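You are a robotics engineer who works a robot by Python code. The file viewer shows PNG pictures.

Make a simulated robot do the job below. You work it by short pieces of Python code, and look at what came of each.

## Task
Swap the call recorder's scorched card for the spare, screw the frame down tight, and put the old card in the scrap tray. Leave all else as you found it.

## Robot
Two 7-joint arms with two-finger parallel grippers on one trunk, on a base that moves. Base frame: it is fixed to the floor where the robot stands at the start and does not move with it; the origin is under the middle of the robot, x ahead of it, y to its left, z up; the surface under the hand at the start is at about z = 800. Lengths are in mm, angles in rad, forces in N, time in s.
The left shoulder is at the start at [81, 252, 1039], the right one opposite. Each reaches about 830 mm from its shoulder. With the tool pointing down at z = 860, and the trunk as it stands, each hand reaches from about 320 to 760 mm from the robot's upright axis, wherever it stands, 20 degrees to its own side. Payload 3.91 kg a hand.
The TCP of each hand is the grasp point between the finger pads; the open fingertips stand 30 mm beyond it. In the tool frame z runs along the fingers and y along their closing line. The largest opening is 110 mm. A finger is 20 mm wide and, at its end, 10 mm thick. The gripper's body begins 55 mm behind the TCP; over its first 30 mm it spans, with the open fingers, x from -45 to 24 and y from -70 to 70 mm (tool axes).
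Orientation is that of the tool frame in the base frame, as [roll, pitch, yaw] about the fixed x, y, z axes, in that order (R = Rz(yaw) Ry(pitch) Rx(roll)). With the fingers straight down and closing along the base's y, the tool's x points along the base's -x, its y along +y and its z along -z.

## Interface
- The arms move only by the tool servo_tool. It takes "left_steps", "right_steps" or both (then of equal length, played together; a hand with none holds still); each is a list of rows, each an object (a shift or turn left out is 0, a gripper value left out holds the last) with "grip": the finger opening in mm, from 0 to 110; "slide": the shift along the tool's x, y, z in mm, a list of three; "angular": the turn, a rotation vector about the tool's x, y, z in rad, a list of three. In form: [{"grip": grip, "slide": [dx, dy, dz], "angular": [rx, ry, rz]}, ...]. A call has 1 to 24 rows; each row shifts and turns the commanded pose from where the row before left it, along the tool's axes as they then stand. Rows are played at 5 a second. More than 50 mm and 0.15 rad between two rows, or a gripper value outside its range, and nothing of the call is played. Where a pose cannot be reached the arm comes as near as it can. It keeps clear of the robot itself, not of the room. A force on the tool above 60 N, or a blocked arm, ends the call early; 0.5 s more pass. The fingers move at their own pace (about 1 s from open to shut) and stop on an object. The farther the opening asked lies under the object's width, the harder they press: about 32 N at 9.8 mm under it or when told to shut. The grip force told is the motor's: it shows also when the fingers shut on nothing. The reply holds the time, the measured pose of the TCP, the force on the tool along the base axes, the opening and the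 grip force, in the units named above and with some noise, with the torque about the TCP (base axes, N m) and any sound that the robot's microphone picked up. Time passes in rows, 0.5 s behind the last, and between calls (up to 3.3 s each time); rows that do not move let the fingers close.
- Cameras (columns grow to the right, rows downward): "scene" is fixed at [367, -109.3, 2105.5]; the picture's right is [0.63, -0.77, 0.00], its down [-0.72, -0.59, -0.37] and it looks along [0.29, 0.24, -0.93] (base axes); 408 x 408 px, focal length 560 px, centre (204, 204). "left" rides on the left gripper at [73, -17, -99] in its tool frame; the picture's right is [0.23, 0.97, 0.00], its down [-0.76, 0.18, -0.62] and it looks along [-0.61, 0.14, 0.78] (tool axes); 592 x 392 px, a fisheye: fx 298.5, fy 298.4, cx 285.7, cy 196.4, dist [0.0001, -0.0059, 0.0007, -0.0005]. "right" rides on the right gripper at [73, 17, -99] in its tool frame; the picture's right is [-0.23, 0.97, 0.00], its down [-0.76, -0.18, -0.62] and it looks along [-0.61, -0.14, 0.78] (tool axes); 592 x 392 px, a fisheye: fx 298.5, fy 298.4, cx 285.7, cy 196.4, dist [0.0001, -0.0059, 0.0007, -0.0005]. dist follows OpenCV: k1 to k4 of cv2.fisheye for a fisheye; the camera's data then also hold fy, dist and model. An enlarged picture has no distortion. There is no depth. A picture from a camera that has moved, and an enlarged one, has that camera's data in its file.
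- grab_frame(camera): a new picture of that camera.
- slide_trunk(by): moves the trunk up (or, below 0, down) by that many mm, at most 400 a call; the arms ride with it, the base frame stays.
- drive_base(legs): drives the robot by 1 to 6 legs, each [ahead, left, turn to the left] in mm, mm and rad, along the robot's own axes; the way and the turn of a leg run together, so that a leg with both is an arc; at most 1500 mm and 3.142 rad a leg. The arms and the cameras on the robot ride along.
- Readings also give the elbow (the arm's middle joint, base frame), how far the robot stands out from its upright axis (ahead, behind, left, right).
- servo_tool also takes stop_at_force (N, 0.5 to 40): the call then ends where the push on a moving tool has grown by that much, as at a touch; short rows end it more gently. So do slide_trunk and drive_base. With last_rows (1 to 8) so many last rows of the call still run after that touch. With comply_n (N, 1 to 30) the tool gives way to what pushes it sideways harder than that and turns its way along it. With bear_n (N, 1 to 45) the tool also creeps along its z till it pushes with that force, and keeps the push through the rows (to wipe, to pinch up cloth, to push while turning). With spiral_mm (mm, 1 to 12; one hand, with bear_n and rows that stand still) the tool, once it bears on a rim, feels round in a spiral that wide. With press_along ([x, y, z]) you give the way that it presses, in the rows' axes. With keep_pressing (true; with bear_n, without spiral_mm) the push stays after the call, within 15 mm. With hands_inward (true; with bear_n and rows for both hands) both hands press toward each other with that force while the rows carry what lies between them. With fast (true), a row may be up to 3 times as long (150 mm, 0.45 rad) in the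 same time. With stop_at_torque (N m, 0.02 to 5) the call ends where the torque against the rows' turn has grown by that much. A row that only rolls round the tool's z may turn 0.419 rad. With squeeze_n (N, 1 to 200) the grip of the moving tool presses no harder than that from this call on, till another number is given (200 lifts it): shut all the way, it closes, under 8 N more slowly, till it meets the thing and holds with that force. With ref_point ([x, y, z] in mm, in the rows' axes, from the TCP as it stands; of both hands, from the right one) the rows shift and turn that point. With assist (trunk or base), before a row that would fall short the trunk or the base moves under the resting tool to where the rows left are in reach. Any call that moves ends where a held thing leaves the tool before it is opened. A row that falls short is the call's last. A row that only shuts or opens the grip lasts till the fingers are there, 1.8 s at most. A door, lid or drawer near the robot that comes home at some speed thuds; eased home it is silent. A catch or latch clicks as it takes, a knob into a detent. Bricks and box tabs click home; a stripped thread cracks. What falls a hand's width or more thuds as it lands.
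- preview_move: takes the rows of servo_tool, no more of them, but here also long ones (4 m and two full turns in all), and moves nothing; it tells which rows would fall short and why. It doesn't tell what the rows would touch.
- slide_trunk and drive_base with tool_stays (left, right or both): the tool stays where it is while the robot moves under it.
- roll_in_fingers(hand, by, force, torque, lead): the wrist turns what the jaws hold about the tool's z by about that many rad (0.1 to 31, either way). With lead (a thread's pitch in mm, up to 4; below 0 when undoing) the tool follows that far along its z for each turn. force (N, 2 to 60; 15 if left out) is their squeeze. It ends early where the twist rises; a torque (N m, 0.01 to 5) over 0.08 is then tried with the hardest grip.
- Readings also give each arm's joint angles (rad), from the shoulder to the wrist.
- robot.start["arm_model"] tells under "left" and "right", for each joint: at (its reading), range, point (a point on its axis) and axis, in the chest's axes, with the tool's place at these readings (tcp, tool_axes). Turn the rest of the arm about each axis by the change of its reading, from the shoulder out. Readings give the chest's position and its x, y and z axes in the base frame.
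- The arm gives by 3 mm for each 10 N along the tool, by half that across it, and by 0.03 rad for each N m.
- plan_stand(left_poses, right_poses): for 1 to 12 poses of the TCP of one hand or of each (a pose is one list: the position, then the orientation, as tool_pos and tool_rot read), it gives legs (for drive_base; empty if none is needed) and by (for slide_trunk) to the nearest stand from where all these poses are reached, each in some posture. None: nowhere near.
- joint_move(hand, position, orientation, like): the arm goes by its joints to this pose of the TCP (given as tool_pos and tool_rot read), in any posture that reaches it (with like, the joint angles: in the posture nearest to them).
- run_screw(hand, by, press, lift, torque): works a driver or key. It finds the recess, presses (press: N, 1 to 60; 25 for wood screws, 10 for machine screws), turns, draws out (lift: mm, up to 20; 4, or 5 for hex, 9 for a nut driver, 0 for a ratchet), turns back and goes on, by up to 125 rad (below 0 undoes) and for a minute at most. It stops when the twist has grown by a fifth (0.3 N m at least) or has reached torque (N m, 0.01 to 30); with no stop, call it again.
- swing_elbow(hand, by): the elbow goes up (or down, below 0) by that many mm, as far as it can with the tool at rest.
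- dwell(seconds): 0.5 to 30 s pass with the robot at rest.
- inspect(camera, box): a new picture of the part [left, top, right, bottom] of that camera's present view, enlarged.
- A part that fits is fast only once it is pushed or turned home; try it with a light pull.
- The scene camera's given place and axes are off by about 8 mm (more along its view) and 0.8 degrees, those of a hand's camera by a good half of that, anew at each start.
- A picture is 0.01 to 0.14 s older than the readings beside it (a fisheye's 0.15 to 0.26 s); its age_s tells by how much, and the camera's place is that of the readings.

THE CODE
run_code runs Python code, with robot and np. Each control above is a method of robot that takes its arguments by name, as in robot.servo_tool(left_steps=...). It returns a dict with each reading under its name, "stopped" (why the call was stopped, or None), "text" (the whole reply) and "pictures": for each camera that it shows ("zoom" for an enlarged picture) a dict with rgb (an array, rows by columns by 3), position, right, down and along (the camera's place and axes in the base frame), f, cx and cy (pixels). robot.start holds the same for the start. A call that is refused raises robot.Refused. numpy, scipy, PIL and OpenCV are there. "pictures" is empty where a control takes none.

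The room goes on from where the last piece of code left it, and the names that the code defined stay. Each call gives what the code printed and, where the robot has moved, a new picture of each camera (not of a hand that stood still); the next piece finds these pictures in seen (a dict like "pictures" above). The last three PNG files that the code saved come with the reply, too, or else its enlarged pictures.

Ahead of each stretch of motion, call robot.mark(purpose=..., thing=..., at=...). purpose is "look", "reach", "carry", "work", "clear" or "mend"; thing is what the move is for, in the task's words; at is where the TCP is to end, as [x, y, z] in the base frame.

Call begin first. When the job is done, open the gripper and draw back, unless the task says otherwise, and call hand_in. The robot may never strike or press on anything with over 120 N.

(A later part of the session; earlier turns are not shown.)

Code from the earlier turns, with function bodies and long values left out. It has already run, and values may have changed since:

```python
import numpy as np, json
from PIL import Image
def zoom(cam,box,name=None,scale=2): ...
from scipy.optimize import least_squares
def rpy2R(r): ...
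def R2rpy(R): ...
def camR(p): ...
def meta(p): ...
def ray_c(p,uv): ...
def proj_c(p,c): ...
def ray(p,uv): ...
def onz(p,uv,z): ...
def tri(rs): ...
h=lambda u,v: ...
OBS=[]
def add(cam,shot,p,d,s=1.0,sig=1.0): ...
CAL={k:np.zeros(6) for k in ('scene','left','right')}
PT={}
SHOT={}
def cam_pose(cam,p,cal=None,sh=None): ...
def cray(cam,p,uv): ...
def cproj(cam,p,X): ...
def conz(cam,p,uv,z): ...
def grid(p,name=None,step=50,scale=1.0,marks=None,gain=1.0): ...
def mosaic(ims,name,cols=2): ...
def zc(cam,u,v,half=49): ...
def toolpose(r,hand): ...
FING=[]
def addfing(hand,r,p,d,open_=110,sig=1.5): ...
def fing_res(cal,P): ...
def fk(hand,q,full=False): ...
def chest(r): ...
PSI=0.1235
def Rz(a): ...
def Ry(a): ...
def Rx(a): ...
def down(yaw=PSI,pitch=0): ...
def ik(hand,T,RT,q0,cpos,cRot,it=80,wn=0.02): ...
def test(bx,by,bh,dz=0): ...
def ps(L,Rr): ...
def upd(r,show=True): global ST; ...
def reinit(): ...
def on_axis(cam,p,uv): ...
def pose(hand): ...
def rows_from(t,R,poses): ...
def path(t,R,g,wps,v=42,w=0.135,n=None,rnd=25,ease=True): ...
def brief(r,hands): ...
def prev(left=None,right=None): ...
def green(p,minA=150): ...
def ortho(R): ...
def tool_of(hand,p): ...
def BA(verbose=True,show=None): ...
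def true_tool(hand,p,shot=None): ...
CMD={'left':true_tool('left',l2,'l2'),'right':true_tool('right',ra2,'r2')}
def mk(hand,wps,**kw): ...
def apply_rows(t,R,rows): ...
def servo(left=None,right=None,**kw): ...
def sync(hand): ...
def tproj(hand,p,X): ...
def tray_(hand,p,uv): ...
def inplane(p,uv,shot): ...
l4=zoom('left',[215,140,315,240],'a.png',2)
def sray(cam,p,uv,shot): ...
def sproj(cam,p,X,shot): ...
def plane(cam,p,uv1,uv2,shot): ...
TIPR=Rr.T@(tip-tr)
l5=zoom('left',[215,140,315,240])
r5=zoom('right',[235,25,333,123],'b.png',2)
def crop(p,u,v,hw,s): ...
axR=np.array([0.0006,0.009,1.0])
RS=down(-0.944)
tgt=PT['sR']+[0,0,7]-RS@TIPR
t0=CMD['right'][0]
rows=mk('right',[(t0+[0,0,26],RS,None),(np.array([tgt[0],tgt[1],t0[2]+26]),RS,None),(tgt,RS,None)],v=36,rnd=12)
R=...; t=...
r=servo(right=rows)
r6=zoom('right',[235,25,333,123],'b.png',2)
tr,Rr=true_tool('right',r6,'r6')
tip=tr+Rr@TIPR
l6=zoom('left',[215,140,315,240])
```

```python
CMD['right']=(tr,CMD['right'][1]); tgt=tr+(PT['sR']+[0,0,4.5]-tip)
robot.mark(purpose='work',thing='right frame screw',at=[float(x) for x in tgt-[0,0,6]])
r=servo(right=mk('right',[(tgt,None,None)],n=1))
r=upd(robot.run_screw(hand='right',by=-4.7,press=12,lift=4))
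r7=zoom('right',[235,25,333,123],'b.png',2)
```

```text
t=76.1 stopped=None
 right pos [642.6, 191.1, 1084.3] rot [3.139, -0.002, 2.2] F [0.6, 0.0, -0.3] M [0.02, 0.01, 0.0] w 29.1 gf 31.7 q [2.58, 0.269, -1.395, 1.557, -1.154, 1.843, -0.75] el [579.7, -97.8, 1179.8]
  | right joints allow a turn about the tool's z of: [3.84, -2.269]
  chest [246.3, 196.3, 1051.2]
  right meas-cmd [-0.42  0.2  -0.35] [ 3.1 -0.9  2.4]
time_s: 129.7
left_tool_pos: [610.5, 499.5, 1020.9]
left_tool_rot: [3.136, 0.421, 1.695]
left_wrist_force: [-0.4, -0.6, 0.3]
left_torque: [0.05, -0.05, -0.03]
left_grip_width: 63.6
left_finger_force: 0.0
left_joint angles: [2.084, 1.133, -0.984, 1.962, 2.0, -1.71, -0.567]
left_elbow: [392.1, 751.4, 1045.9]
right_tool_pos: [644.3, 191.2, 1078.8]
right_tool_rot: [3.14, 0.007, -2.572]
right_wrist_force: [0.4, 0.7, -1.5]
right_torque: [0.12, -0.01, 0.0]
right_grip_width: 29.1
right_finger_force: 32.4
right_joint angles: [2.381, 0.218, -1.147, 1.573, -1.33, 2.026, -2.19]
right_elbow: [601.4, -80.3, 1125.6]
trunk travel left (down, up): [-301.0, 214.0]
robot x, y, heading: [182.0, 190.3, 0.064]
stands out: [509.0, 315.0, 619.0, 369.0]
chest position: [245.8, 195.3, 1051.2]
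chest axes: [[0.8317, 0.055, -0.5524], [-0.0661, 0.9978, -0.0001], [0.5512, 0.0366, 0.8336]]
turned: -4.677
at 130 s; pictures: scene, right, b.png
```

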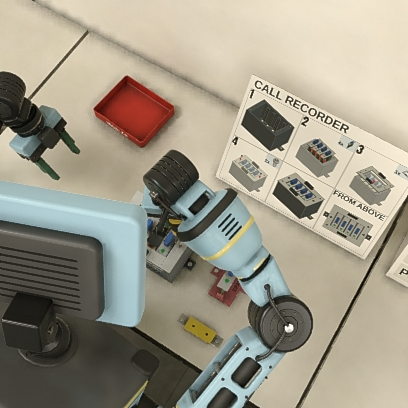

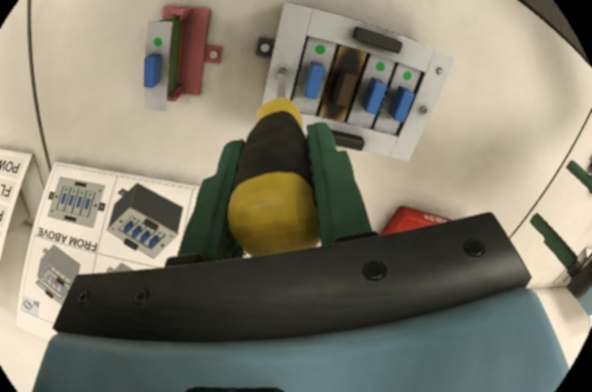

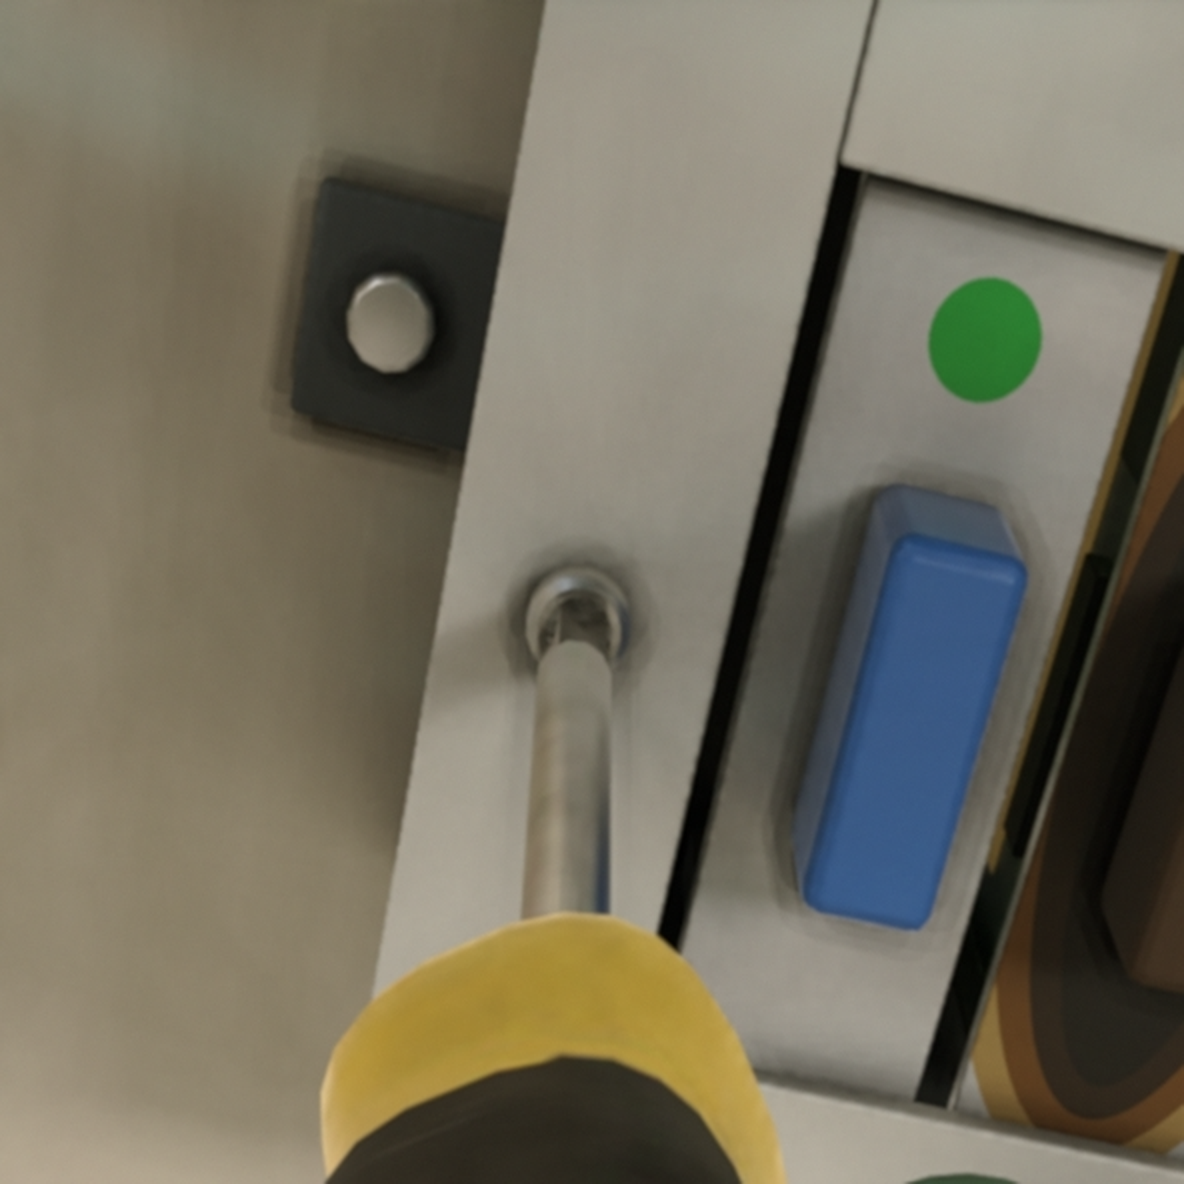

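```python
sync('right'); t0,R0=CMD['right']
RPARK=(np.array([590,-150,1085.]),down(0.25))
CMD['left']=((true_tool('left',l4,'l4')[0]+pose('left')[0])/2,ortho(true_tool('left',l4,'l4')[1]+pose('left')[1]))
YS=PSI-np.pi/2; RSL=down(YS)
tgtL=PT['sL']+[0,0,48]
n=13
rr=rows_from(t0,R0,[(t0+[0,0,10],R0,None)]+path(t0+[0,0,10],R0,0,[(t0+[0,0,36],None,None),(np.array([620,20,1112.]),down(0.4),None),(RPARK[0],RPARK[1],None)],n=n-1,rnd=15))
rl=[dict(slide=[0,0,0])]*4+mk('left',[(np.array([622,375,990.]),down(YS,0.08),34),(tgtL,RSL,28)],n=n-4,rnd=20)
prev(rl,rr)
robot.mark(purpose='reach',thing='left frame screw',at=[float(x) for x in PT['sL']+[0,0,27]])
r=servo(left=rl,right=rr)
```

```text
every row is in reach
t=132.9 stopped=None
 left pos [625.5, 339.5, 955.3] rot [-3.135, 0.004, 1.696] F [-0.4, 0.0, 0.0] M [-0.04, 0.0, -0.01] w 27.6 gf 0.1 q [2.253, 0.581, -1.361, 1.953, 1.754, -1.78, -0.112] el [526.8, 626.0, 1072.4]
 right pos [587.6, -151.9, 1086.5] rot [3.142, 0.002, -2.889] F [-0.7, 0.7, -1.2] M [0.0, -0.04, 0.0] w 29.1 gf 32.1 q [2.902, 1.234, -1.674, 1.988, -1.075, 2.011, -2.477] el [400.7, -351.3, 1133.6]
  | left joints allow a turn about the tool's z of: [2.793, -3.142]
  | right joints allow a turn about the tool's z of: [5.411, -0.524]
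  chest [245.5, 195.3, 1051.5]
  left meas-cmd [-0.37  0.64  0.9 ] [-4.8  6.   1.7]
  right meas-cmd [-2.4 -1.9  1.5] [ 0.1 -2.   2.6]
at 133 s; pictures: scene, right, left
```

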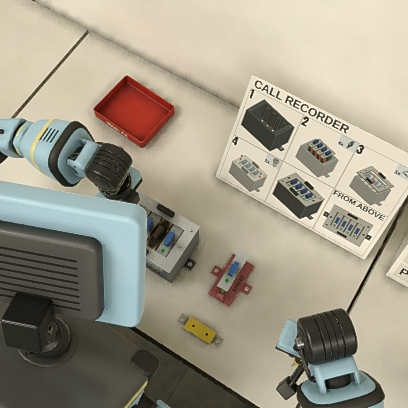

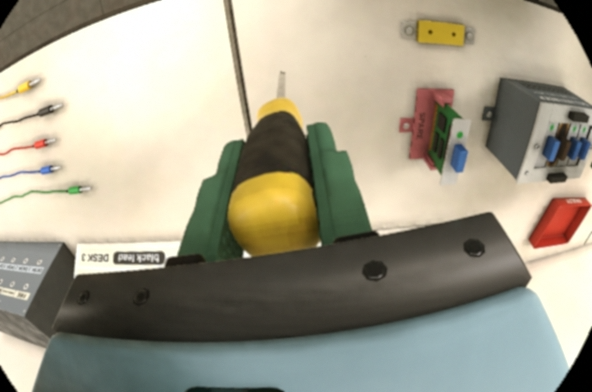

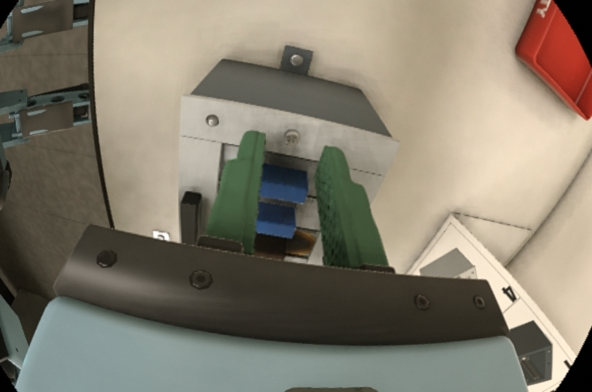

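```python
l7=zoom('left',[243,105,341,203]); grid(l7,'a.png',scale=2,marks={f'{sx},{sy}':tproj('left',l7,[sx*10,sy*(27.8/2+.3),30]) for sx in (1,-1) for sy in (1,-1)})
l7w=zoom('left',[170,30,410,270],'b.png',2)
r8=zoom('right',[395,75,495,195],'c.png',2)
```

```text
at 133 s; pictures: a.png, b.png, c.png
```

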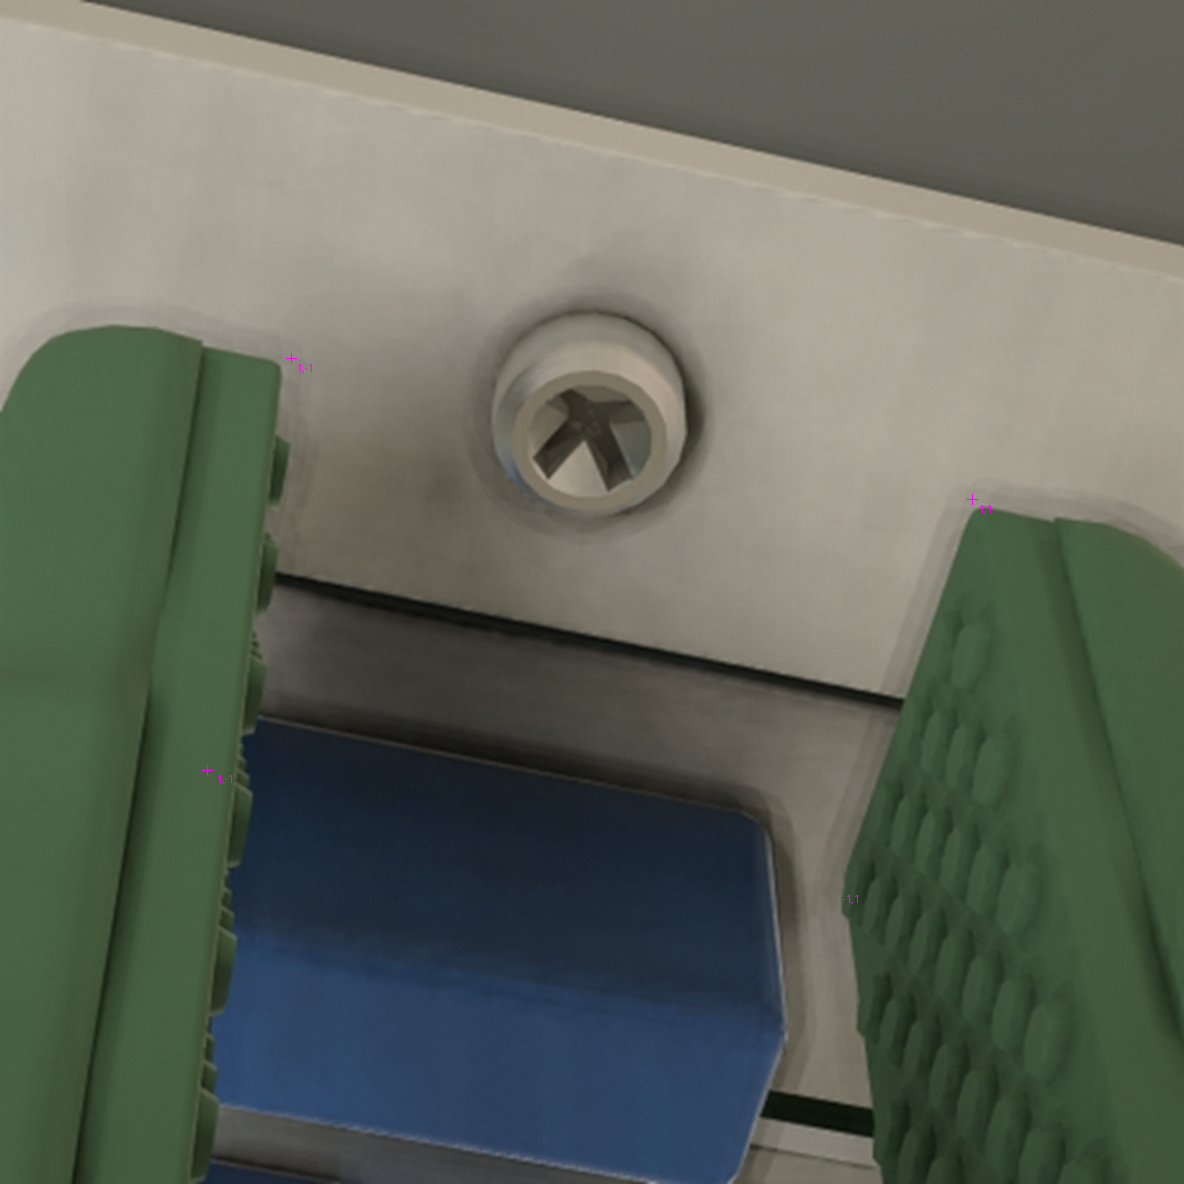

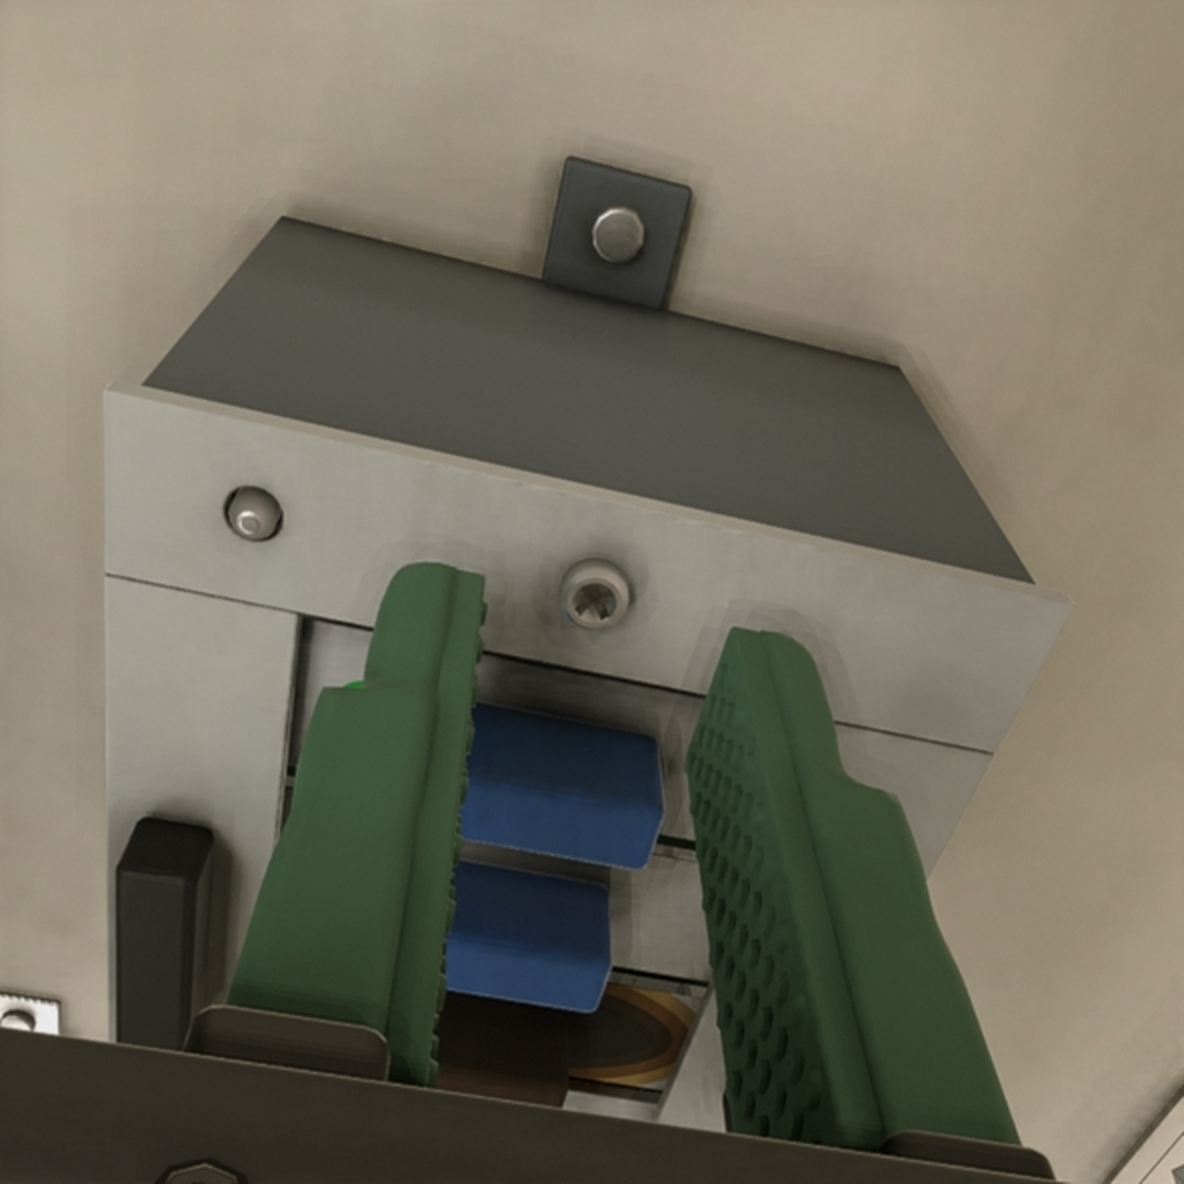

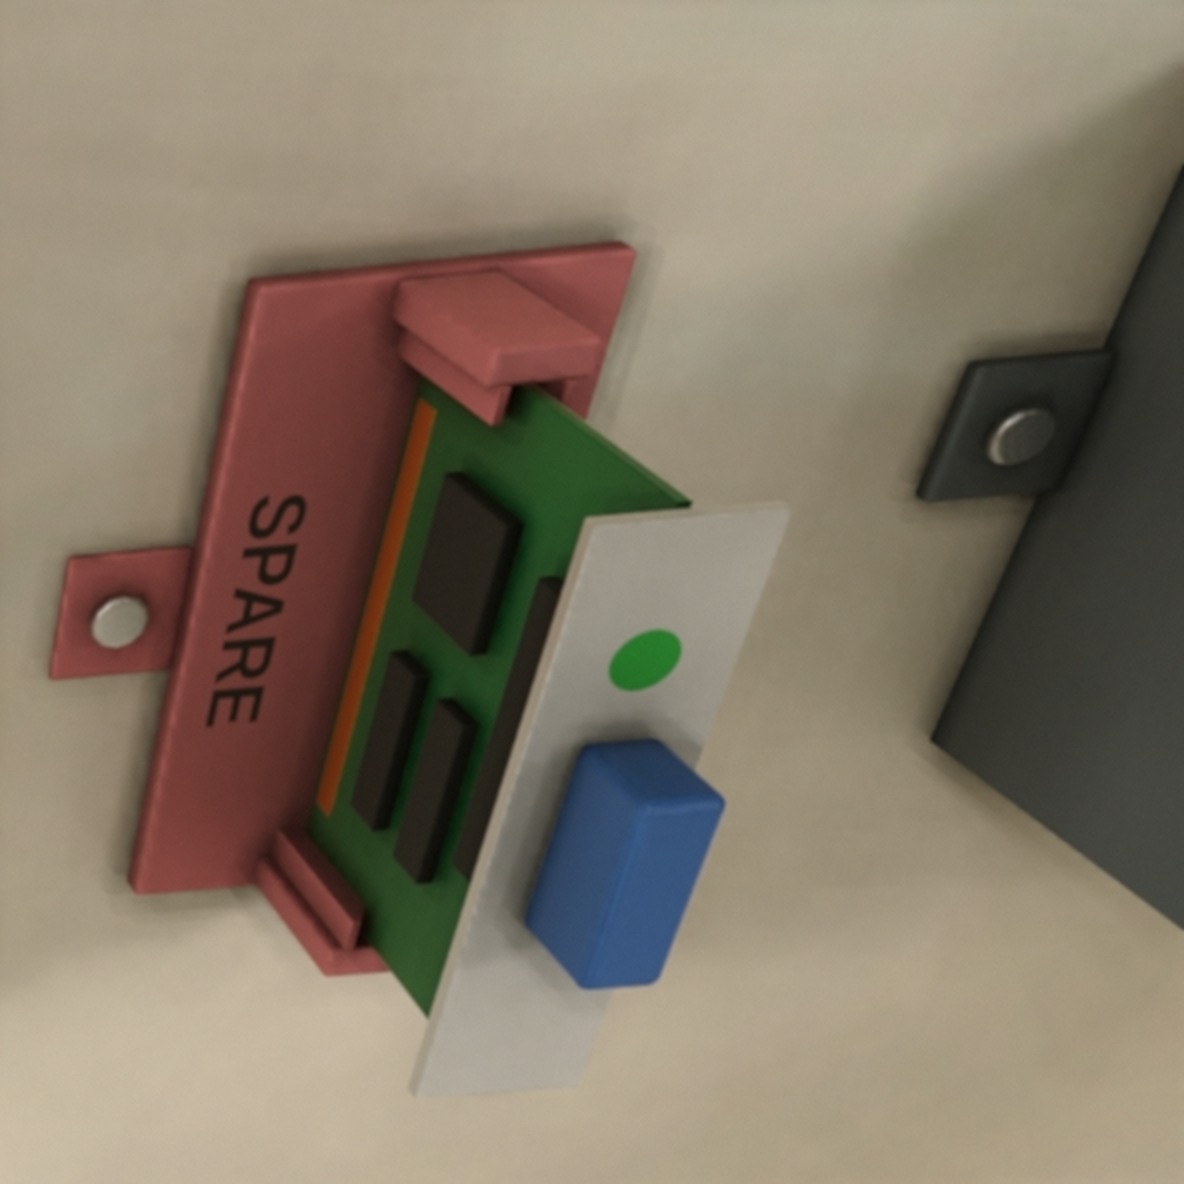

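```python
add('left','l7',l7w,dict(tabL=(618,235),NL=(104,391),FL=(1072,603),holeNL=(253,513),seamNL=(105,575),seamFL=(994,753),wNL=(299,614)),2,1.0)
add('right','r8',r8,dict(spdot=(646,660),spNR=(588,520),spNL=(790,506),spFR=(419,1094),spFL=(579,1087),spbR=(120,623),tabR=(1022,437),ksp=(654,896)),2,1.2)
t_,R_=tool_of('left',l7)
for (sx,sy),uv in {(1,-1):(282,362),(1,1):(976,507),(-1,1):(843,882)}.items(): FING.append(('left',t_,R_,meta(l7),sx,sy,28.4,np.array(uv)/2,1.5))
BA(show=['sL','sR','ksp','spdot','yL','yR','NL','k3']); print(fing_res(CAL,None))
tl,Rl=true_tool('left',l7,'l7'); print(tl,R2rpy(Rl).round(4).tolist(),pose('left'))
def sonz(cam,p,uv,z,shot):
    o,d=sray(cam,p,uv,shot); return o+d*(z-o[2])/d[2]
for z in (906.4,907.0): print(sonz('left',l7,h(589,442),z,'l7'))
a,b=sonz('left',l7,h(492,405),905,'l7'),sonz('left',l7,h(688,420),905,'l7'); print('head dia',np.linalg.norm(a-b))
```

```text
cost 106.7 n 221
scene [ 1.84 -5.26 10.45 15.27 -4.92 10.97] +- [2.49 2.55 1.59 2.02 1.96 1.3 ]
left [-1.95 -1.85  1.19  1.28 -5.7   4.66] +- [0.26 0.26 0.33 1.51 1.49 1.32]
right [2.77 0.74 4.93 0.23 0.76 2.91] +- [0.28 0.28 0.36 1.52 1.42 1.16]
sL [625.56 339.08 906.64] [0.34 0.33 0.5 ]
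sR [643.39 192.6  906.64] [0.39 0.39 0.53]
ksp [678.44  68.74 904.81] [0.6  0.59 0.81]
spdot [651.23  65.56 885.37] [0.48 0.48 0.59]
yL [537.37  71.17 806.73] [0.5  0.49 0.74]
yR [541.79  35.48 806.75] [0.53 0.53 0.74]
NL [561.19 343.41 902.47] [0.33 0.32 0.49]
k3 [636.14 250.9  917.47] [0.45 0.43 0.53]
outl right r0 spNR [-0.15  3.51]
[ 0.1  -0.8   0.36  1.15 -0.03 -0.52 -1.2   0.63 -0.55 -0.67  1.29  1.39 -0.39 -0.8   0.28  0.35  0.15 -0.67  0.34 -0.91 -0.11  1.56]
[625.27 339.29 955.38] [-3.1348, 0.0016, 1.6915] (array([625.5, 339.5, 955.3]), array([[-0.12,  0.99, -0.01],
       [ 0.99,  0.12, -0.  ],
       [-0.  , -0.01, -1.  ]]))
[625.91 338.77 906.4 ]
[625.79 339.06 907.  ]
head dia 9.218603082449144
at 133 s; pictures: none, as the robot has not moved
```

```python
CMD['left']=(tl,ortho(Rl+pose('left')[1]))
tgt=np.array([625.7,339.1,933.1])
r=servo(left=mk('left',[(tgt,RSL,18)],n=3))
robot.mark(purpose='work',thing='left frame screw',at=[625.7,339.1,937.])
if r['left_wrist_force'][2]<3:
    r=upd(robot.roll_in_fingers(hand='left',by=-31,force=15,lead=-0.8))
    l8=zoom('left',[235,105,345,215],'a.png',2)
```

```text
t=133.8 stopped=None
 left pos [624.9, 338.0, 933.3] rot [3.14, 0.0, 1.694] F [0.1, 1.8, 4.7] M [0.06, 0.07, -0.02] w 17.7 gf 0.1 q [2.217, 0.581, -1.382, 1.974, 1.705, -1.754, -0.105] el [527.6, 624.4, 1062.3]
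  | left joints allow a turn about the tool's z of: [2.793, -3.142]
  chest [245.6, 195.2, 1051.4]
  left meas-cmd [-0.8 -1.1  0.2] [ 0.2 -1.6 -0.3]
at 134 s; pictures: scene, left
```

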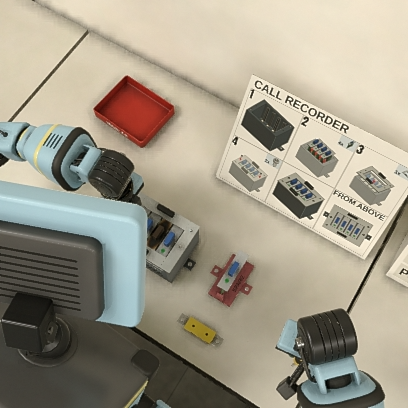

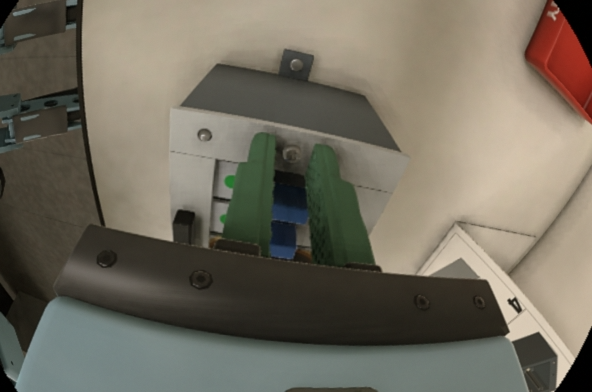

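```python
l8=zoom('left',[243,105,341,203]); grid(l8,'a.png',scale=2,marks={'axis%d'%z:tproj('left',l8,[0,0,z]) for z in (25.5,30)})
l8w=zoom('left',[160,35,420,295],'b.png',2)
print(tool_of('left',l8)[0])
```

```text
[625.61 339.62 933.1 ]
at 134 s; pictures: a.png, b.png
```

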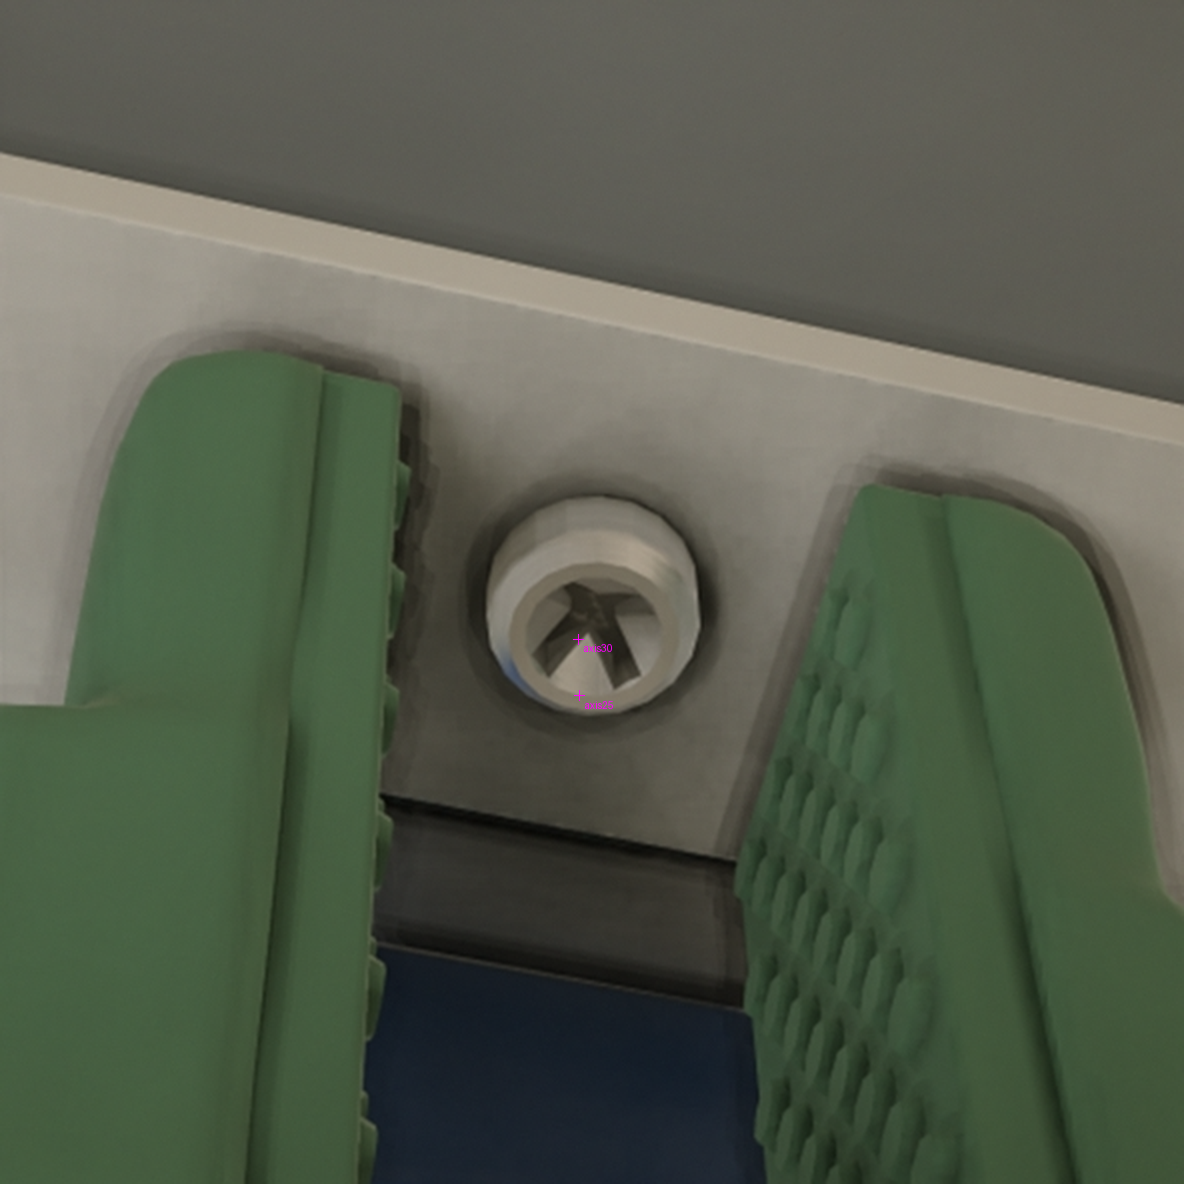

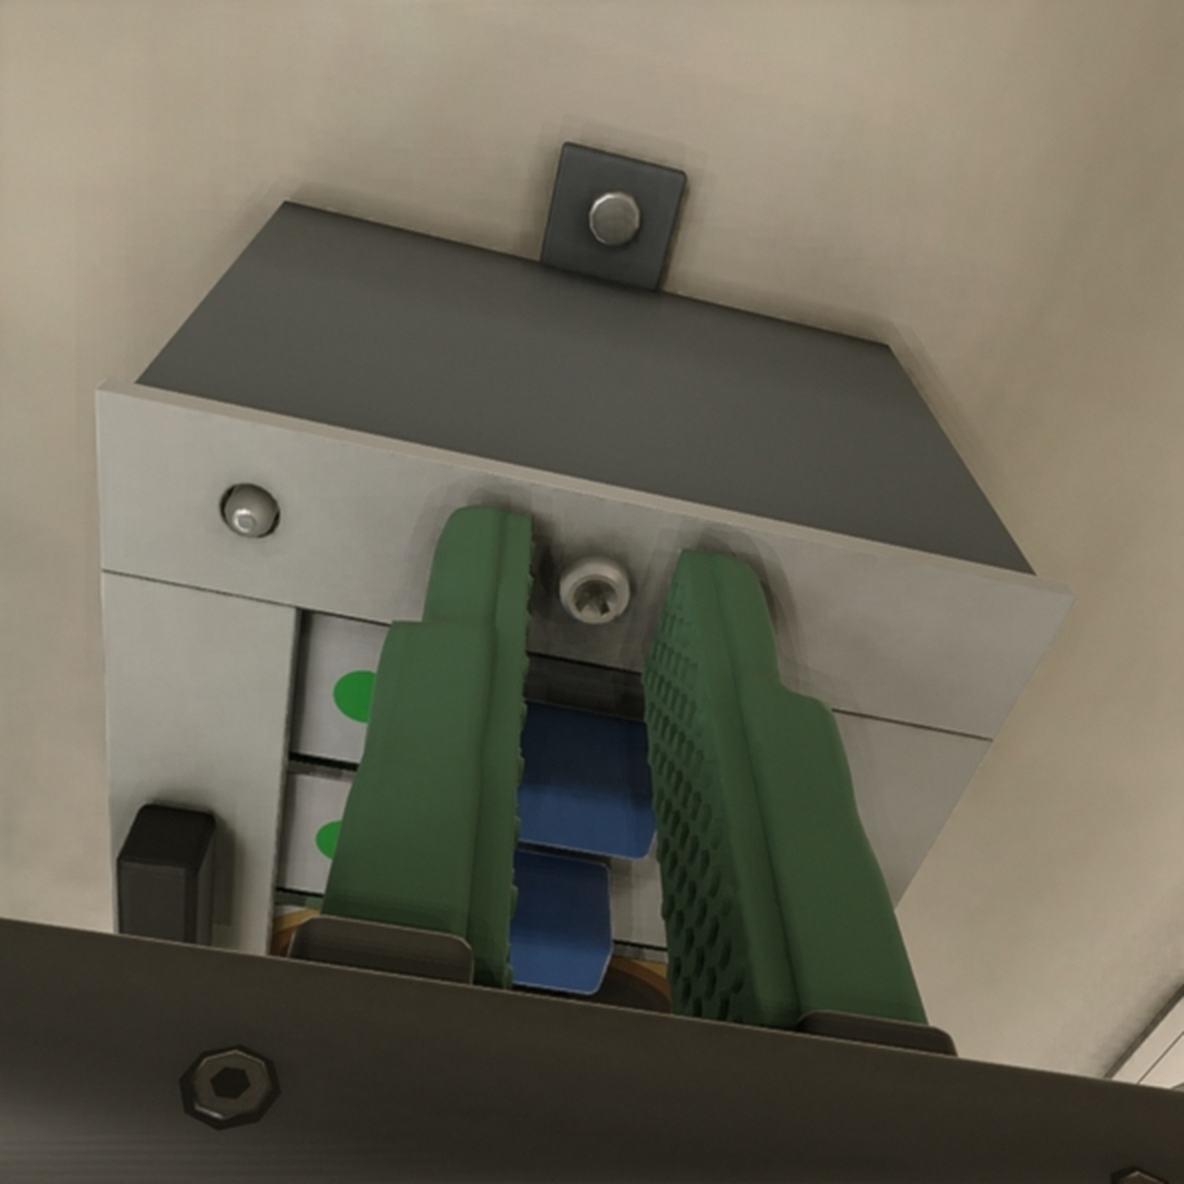

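```python
def pnp(cam,p_obs,verbose=True,prior=(3,3,3,5,5,5)):
    "p_obs: list of (picture, {name:uv}, scale). returns shot correction"
    def f(x):
        out=[]
        for p,d,s in p_obs:
            o,R=cam_pose(cam,p,sh=x)
            for n,uv in d.items(): out.append(proj_c(p,R.T@(PT[n]-o))-np.array(uv)/s)
        out.append(x/np.array(prior)); return np.concatenate(out)
    s=least_squares(f,np.zeros(6))
    if verbose: print('pnp',s.x,'+-',np.sqrt(np.diag(np.linalg.inv(s.jac.T@s.jac))),'res',s.fun[:-6].round(1))
    return s.x
SHOT['l8']=pnp('left',[(l8w,dict(tabL=(614,218),NL=(96,391),FL=(1076,599),holeNL=(250,510),seamNL=(101,570),seamFL=(992,740),wNL=(295,606)),2)])
tl,Rl=true_tool('left',l8,'l8'); print(tl,R2rpy(Rl).round(4).tolist())
X=sonz('left',l8,h(594,636),907.1,'l8'); print(X,Rl.T@(X-tl))
```

```text
pnp [-0.67  2.7  -2.85 -1.5  -0.72 -2.63] +- [0.69 0.49 0.32 3.04 3.86 1.78] res [ 0.2 -0.1  0.  -1.  -0.5 -0.6 -0.3  0.3 -0.3 -0.2  0.2  0.2  0.7  1.6]
[625.05 338.91 937.12] [3.141, 0.0, 1.6936]
[625.65 339.28 907.1 ] [ 0.3   0.62 30.02]
at 134 s; pictures: none, as the robot has not moved
```

```python
r=upd(robot.dwell(seconds=0.5),False); brief(r,['left'])
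l8=zoom('left',[243,105,341,203]); grid(l8,'a.png',scale=1.5,marks={'axis%d'%z:tproj('left',l8,[0,0,z]) for z in (26,30)})
l8w=zoom('left',[160,35,420,295],'b.png',2)
```

```text
t=134.3 stopped=None
 left pos [624.9, 338.0, 933.3] rot [3.141, -0.002, 1.694] F [0.3, 1.1, 4.1] M [0.0, 0.07, 0.0] w 17.7 gf 0.0 q [2.217, 0.581, -1.382, 1.974, 1.705, -1.756, -0.105] el [527.6, 624.4, 1062.3]
  | left_mean force: [-0.17, 1.39, 4.11]
  | right_mean force: [-0.13, 0.0, -0.84]
  chest [245.5, 195.3, 1051.4]
at 134 s; pictures: scene, a.png, b.png
```

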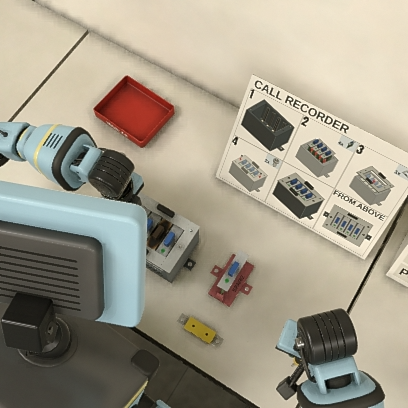

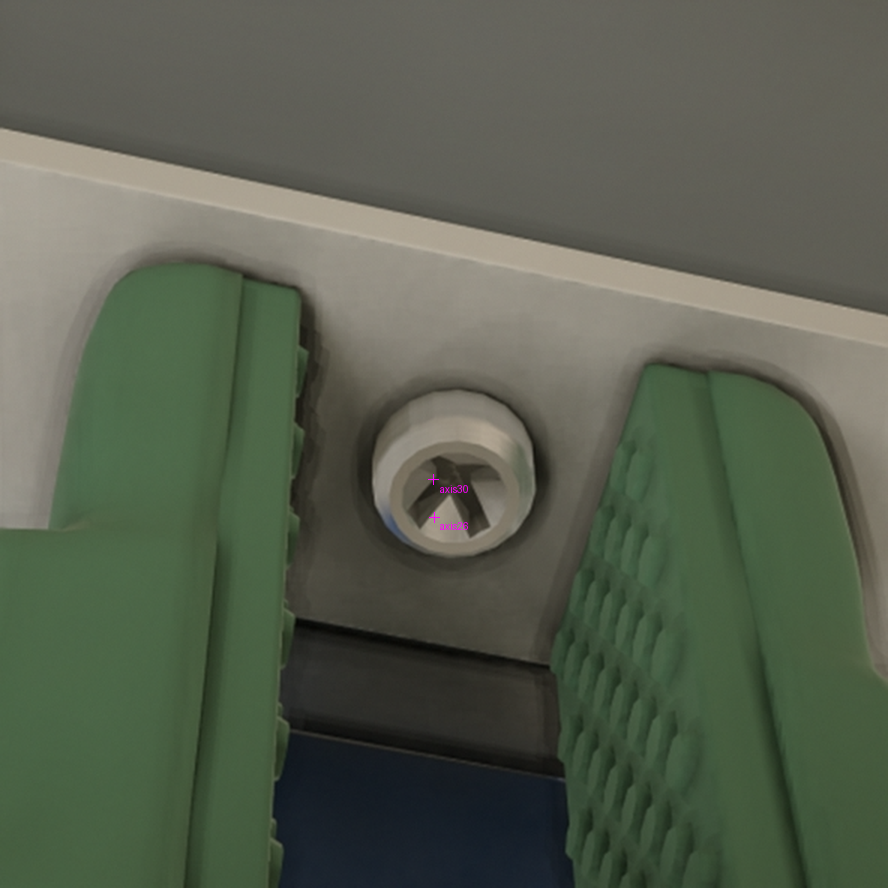

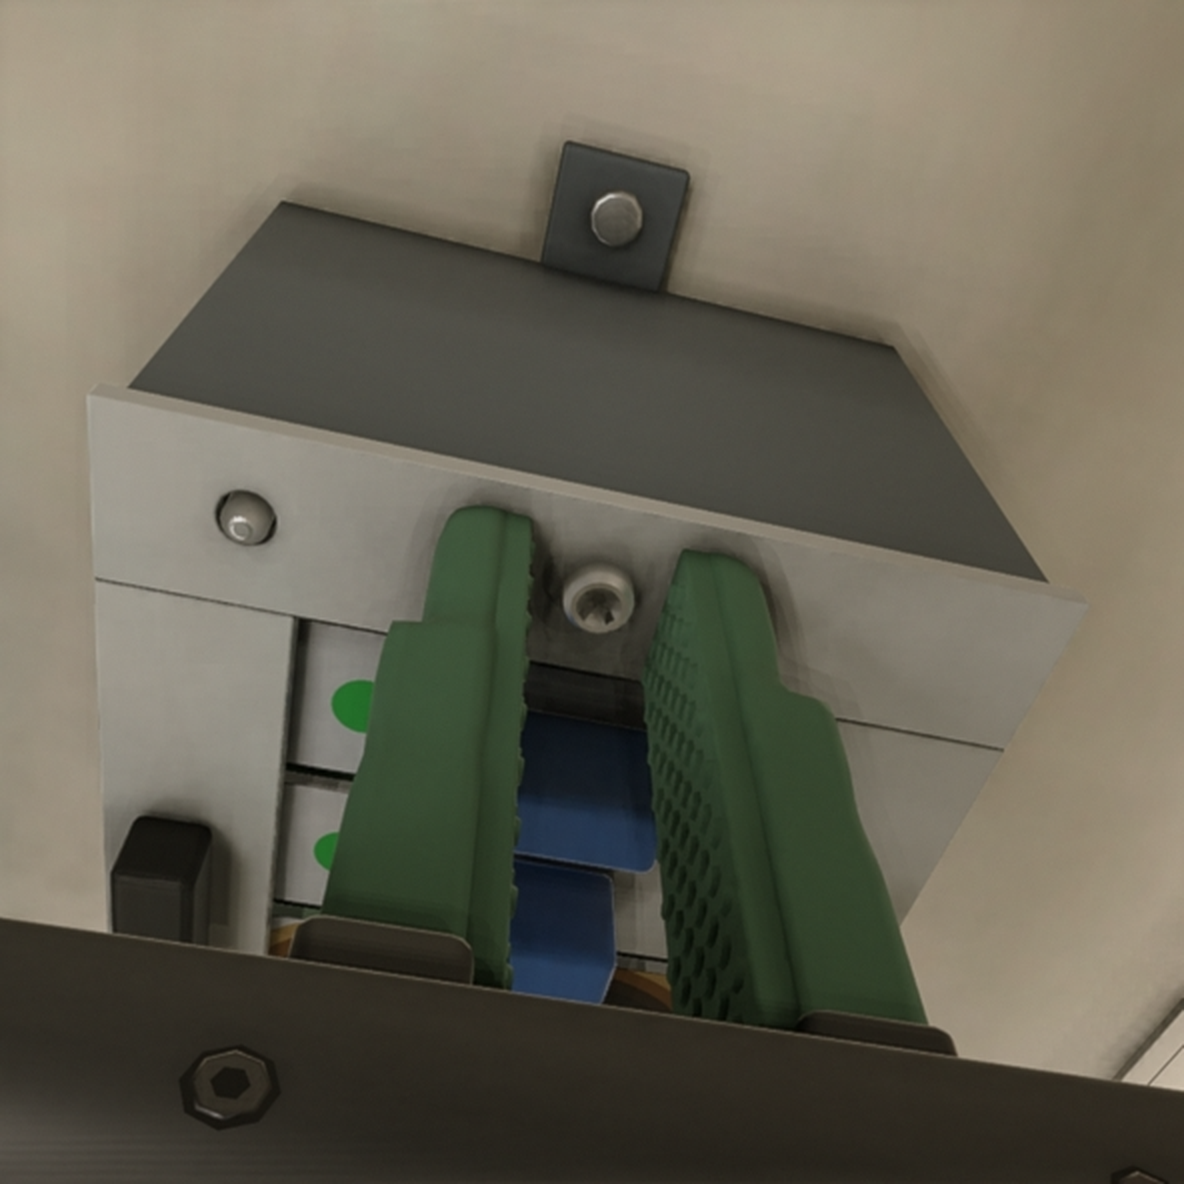

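```python
SHOT['l8']=pnp('left',[(l8w,dict(tabL=(617,218),NL=(87,396),FL=(1088,605),holeNL=(246,517),seamNL=(95,578),seamFL=(1003,750),wNL=(293,617)),2)],prior=(1.5,1.5,1.5,2,2,2))
tl,Rl=true_tool('left',l8,'l8'); print(tl,R2rpy(Rl).round(4).tolist(),tool_of('left',l8)[0])
X=sonz('left',l8,np.array([454,497])/1.5,907.1,'l8'); print(X,Rl.T@(X-tl))
```

```text
pnp [-1.06  1.38  0.12 -0.86 -0.73 -0.26] +- [0.34 0.29 0.28 1.74 1.86 1.35] res [-0.3  0.3  0.6 -0.8 -0.  -0.1 -0.3  0.5 -0.6  0.1  0.  -0.2  0.4  0.5]
[624.96 338.08 933.89] [3.1407, -0.0012, 1.6917] [625.61 339.64 933.06]
[625.72 339.24 907.1 ] [ 1.03  0.87 26.79]
at 134 s; pictures: none, as the robot has not moved
```

```python
CMD['left']=(np.array([624.95,337.9,932.6]),RSL); ZTOUCH=933.8
r=servo(left=mk('left',[(np.array([625.7,339.2,934.3]),RSL,None)],n=1))
if r['left_wrist_force'][2]<2.5:
    r=upd(robot.roll_in_fingers(hand='left',by=-31,force=15,lead=-0.8))
    l9=zoom('left',[235,105,345,215],'a.png',2)
```

```text
t=135.4 stopped=None
 left pos [626.6, 339.7, 933.9] rot [3.141, 0.0, 1.694] F [0.5, -0.7, 0.4] M [0.0, -0.01, 0.02] w 17.7 gf 0.1 q [2.217, 0.586, -1.381, 1.972, 1.705, -1.756, -0.11] el [527.4, 624.9, 1064.7]
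  | left joints allow a turn about the tool's z of: [2.793, -3.142]
  chest [245.7, 195.2, 1051.4]
  left meas-cmd [ 0.9  0.5 -0.4] [ 0.1 -0.6 -0.3]
time_s: 201.8
left_tool_pos: [626.6, 340.6, 935.8]
left_tool_rot: [3.134, -0.004, -1.78]
left_wrist_force: [-0.1, -0.2, -0.1]
left_mean force: [-0.08, -0.18, 0.12]
left_torque: [-0.01, 0.0, -0.01]
left_grip_width: 15.0
left_finger_force: 0.1
left_joint angles: [1.958, 0.504, -1.068, 1.963, 1.571, -2.011, 2.712]
left_elbow: [540.4, 605.7, 995.1]
right_tool_pos: [587.6, -151.8, 1086.4]
right_tool_rot: [3.142, 0.002, -2.889]
right_wrist_force: [-0.8, 0.0, -0.5]
right_mean force: [0.18, -0.17, -0.61]
right_torque: [0.01, 0.0, -0.03]
right_grip_width: 29.1
right_finger_force: 32.3
right_joint angles: [2.902, 1.236, -1.672, 1.99, -1.075, 2.009, -2.475]
right_elbow: [400.7, -351.3, 1133.6]
trunk travel left (down, up): [-302.0, 212.0]
robot x, y, heading: [182.0, 190.3, 0.064]
stands out: [514.0, 315.0, 463.0, 626.0]
chest position: [246.7, 195.0, 1051.9]
chest axes: [[0.8322, 0.0551, -0.5518], [-0.0661, 0.9978, 0.0], [0.5506, 0.0364, 0.834]]
fingers rolled: -18.5
strokes: 7
at 202 s; pictures: scene, left, a.png
```

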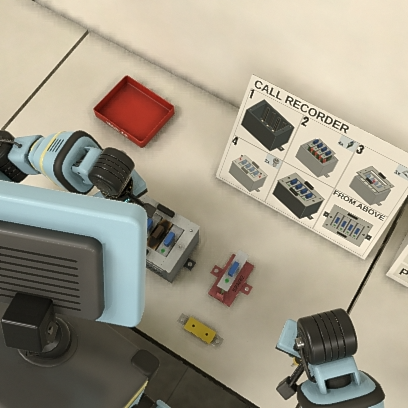

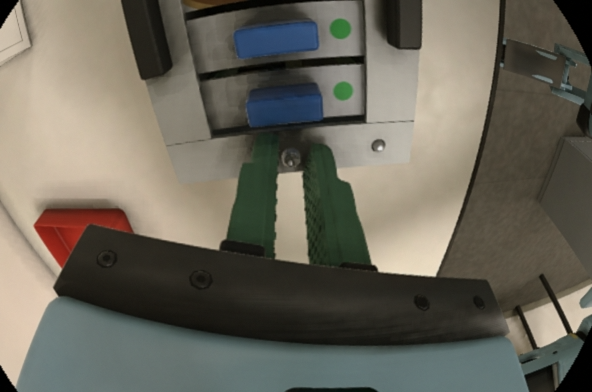

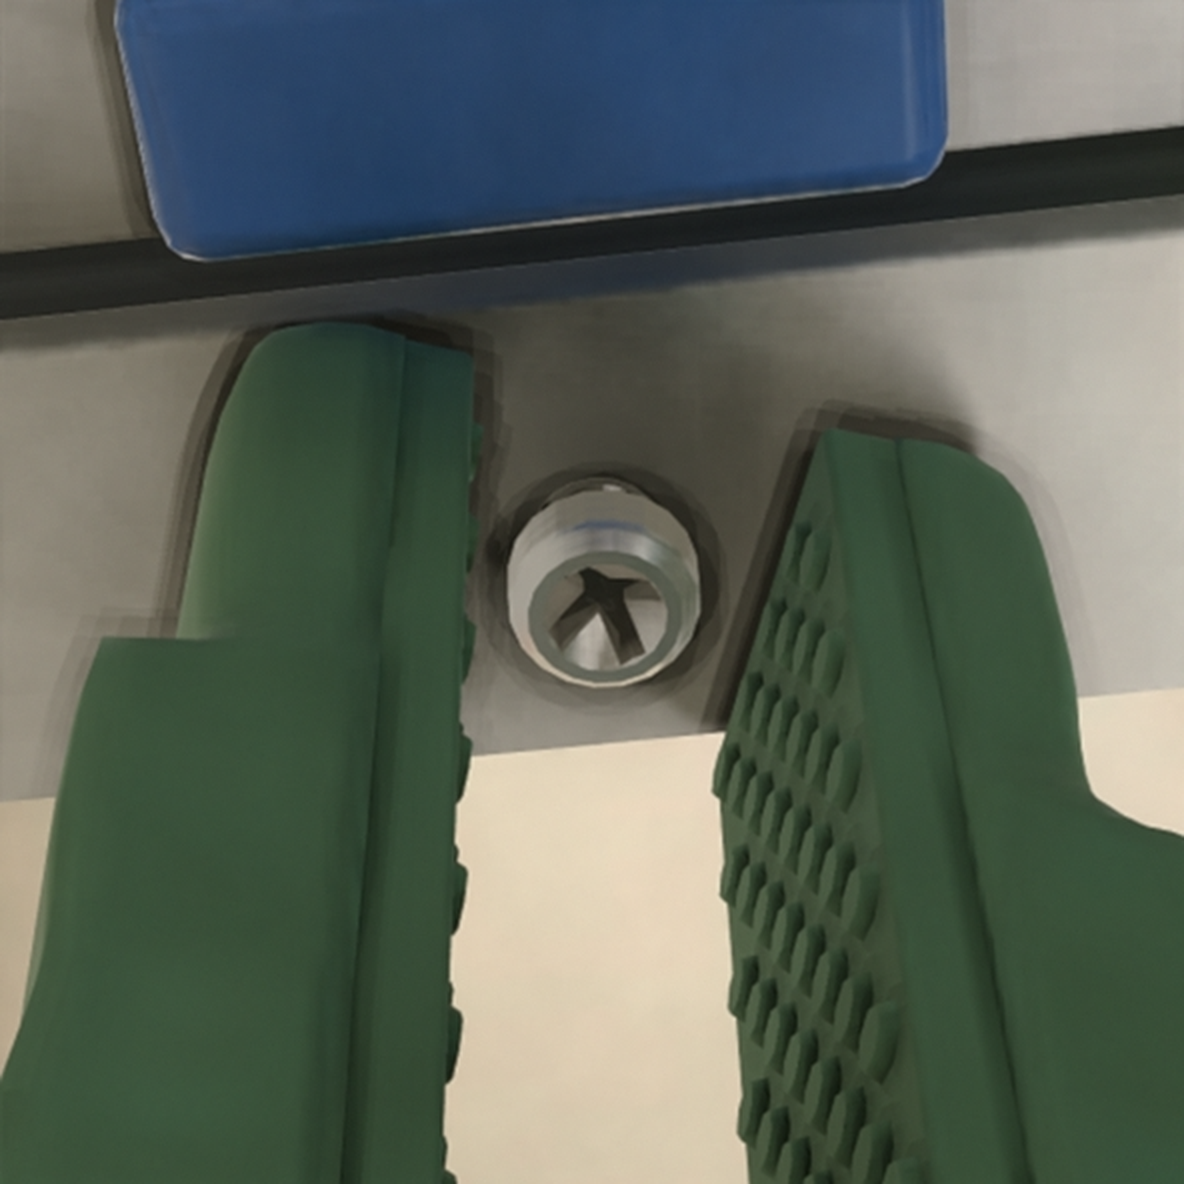

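```python
r=upd(robot.roll_in_fingers(hand='left',by=-31,force=15,lead=-0.8),False); brief(r,['left'])
l9=zoom('left',[235,105,345,215],'a.png',1)
```

```text
t=239.2 stopped=it has come off its thread and is still held
 left pos [625.8, 340.6, 941.1] rot [3.131, -0.015, -1.951] F [0.4, -0.1, -0.4] M [0.0, -0.04, 0.01] w 8.1 gf 21.9 q [2.025, 0.531, -1.136, 1.957, 1.621, -1.948, 2.536] el [534.7, 611.3, 1014.0]
  | fingers rolled: -9.25
  | strokes: 4
  | stopped: it has come off its thread and is still held
  chest [246.2, 195.3, 1052.9]
at 239 s; pictures: scene, left, a.png
```

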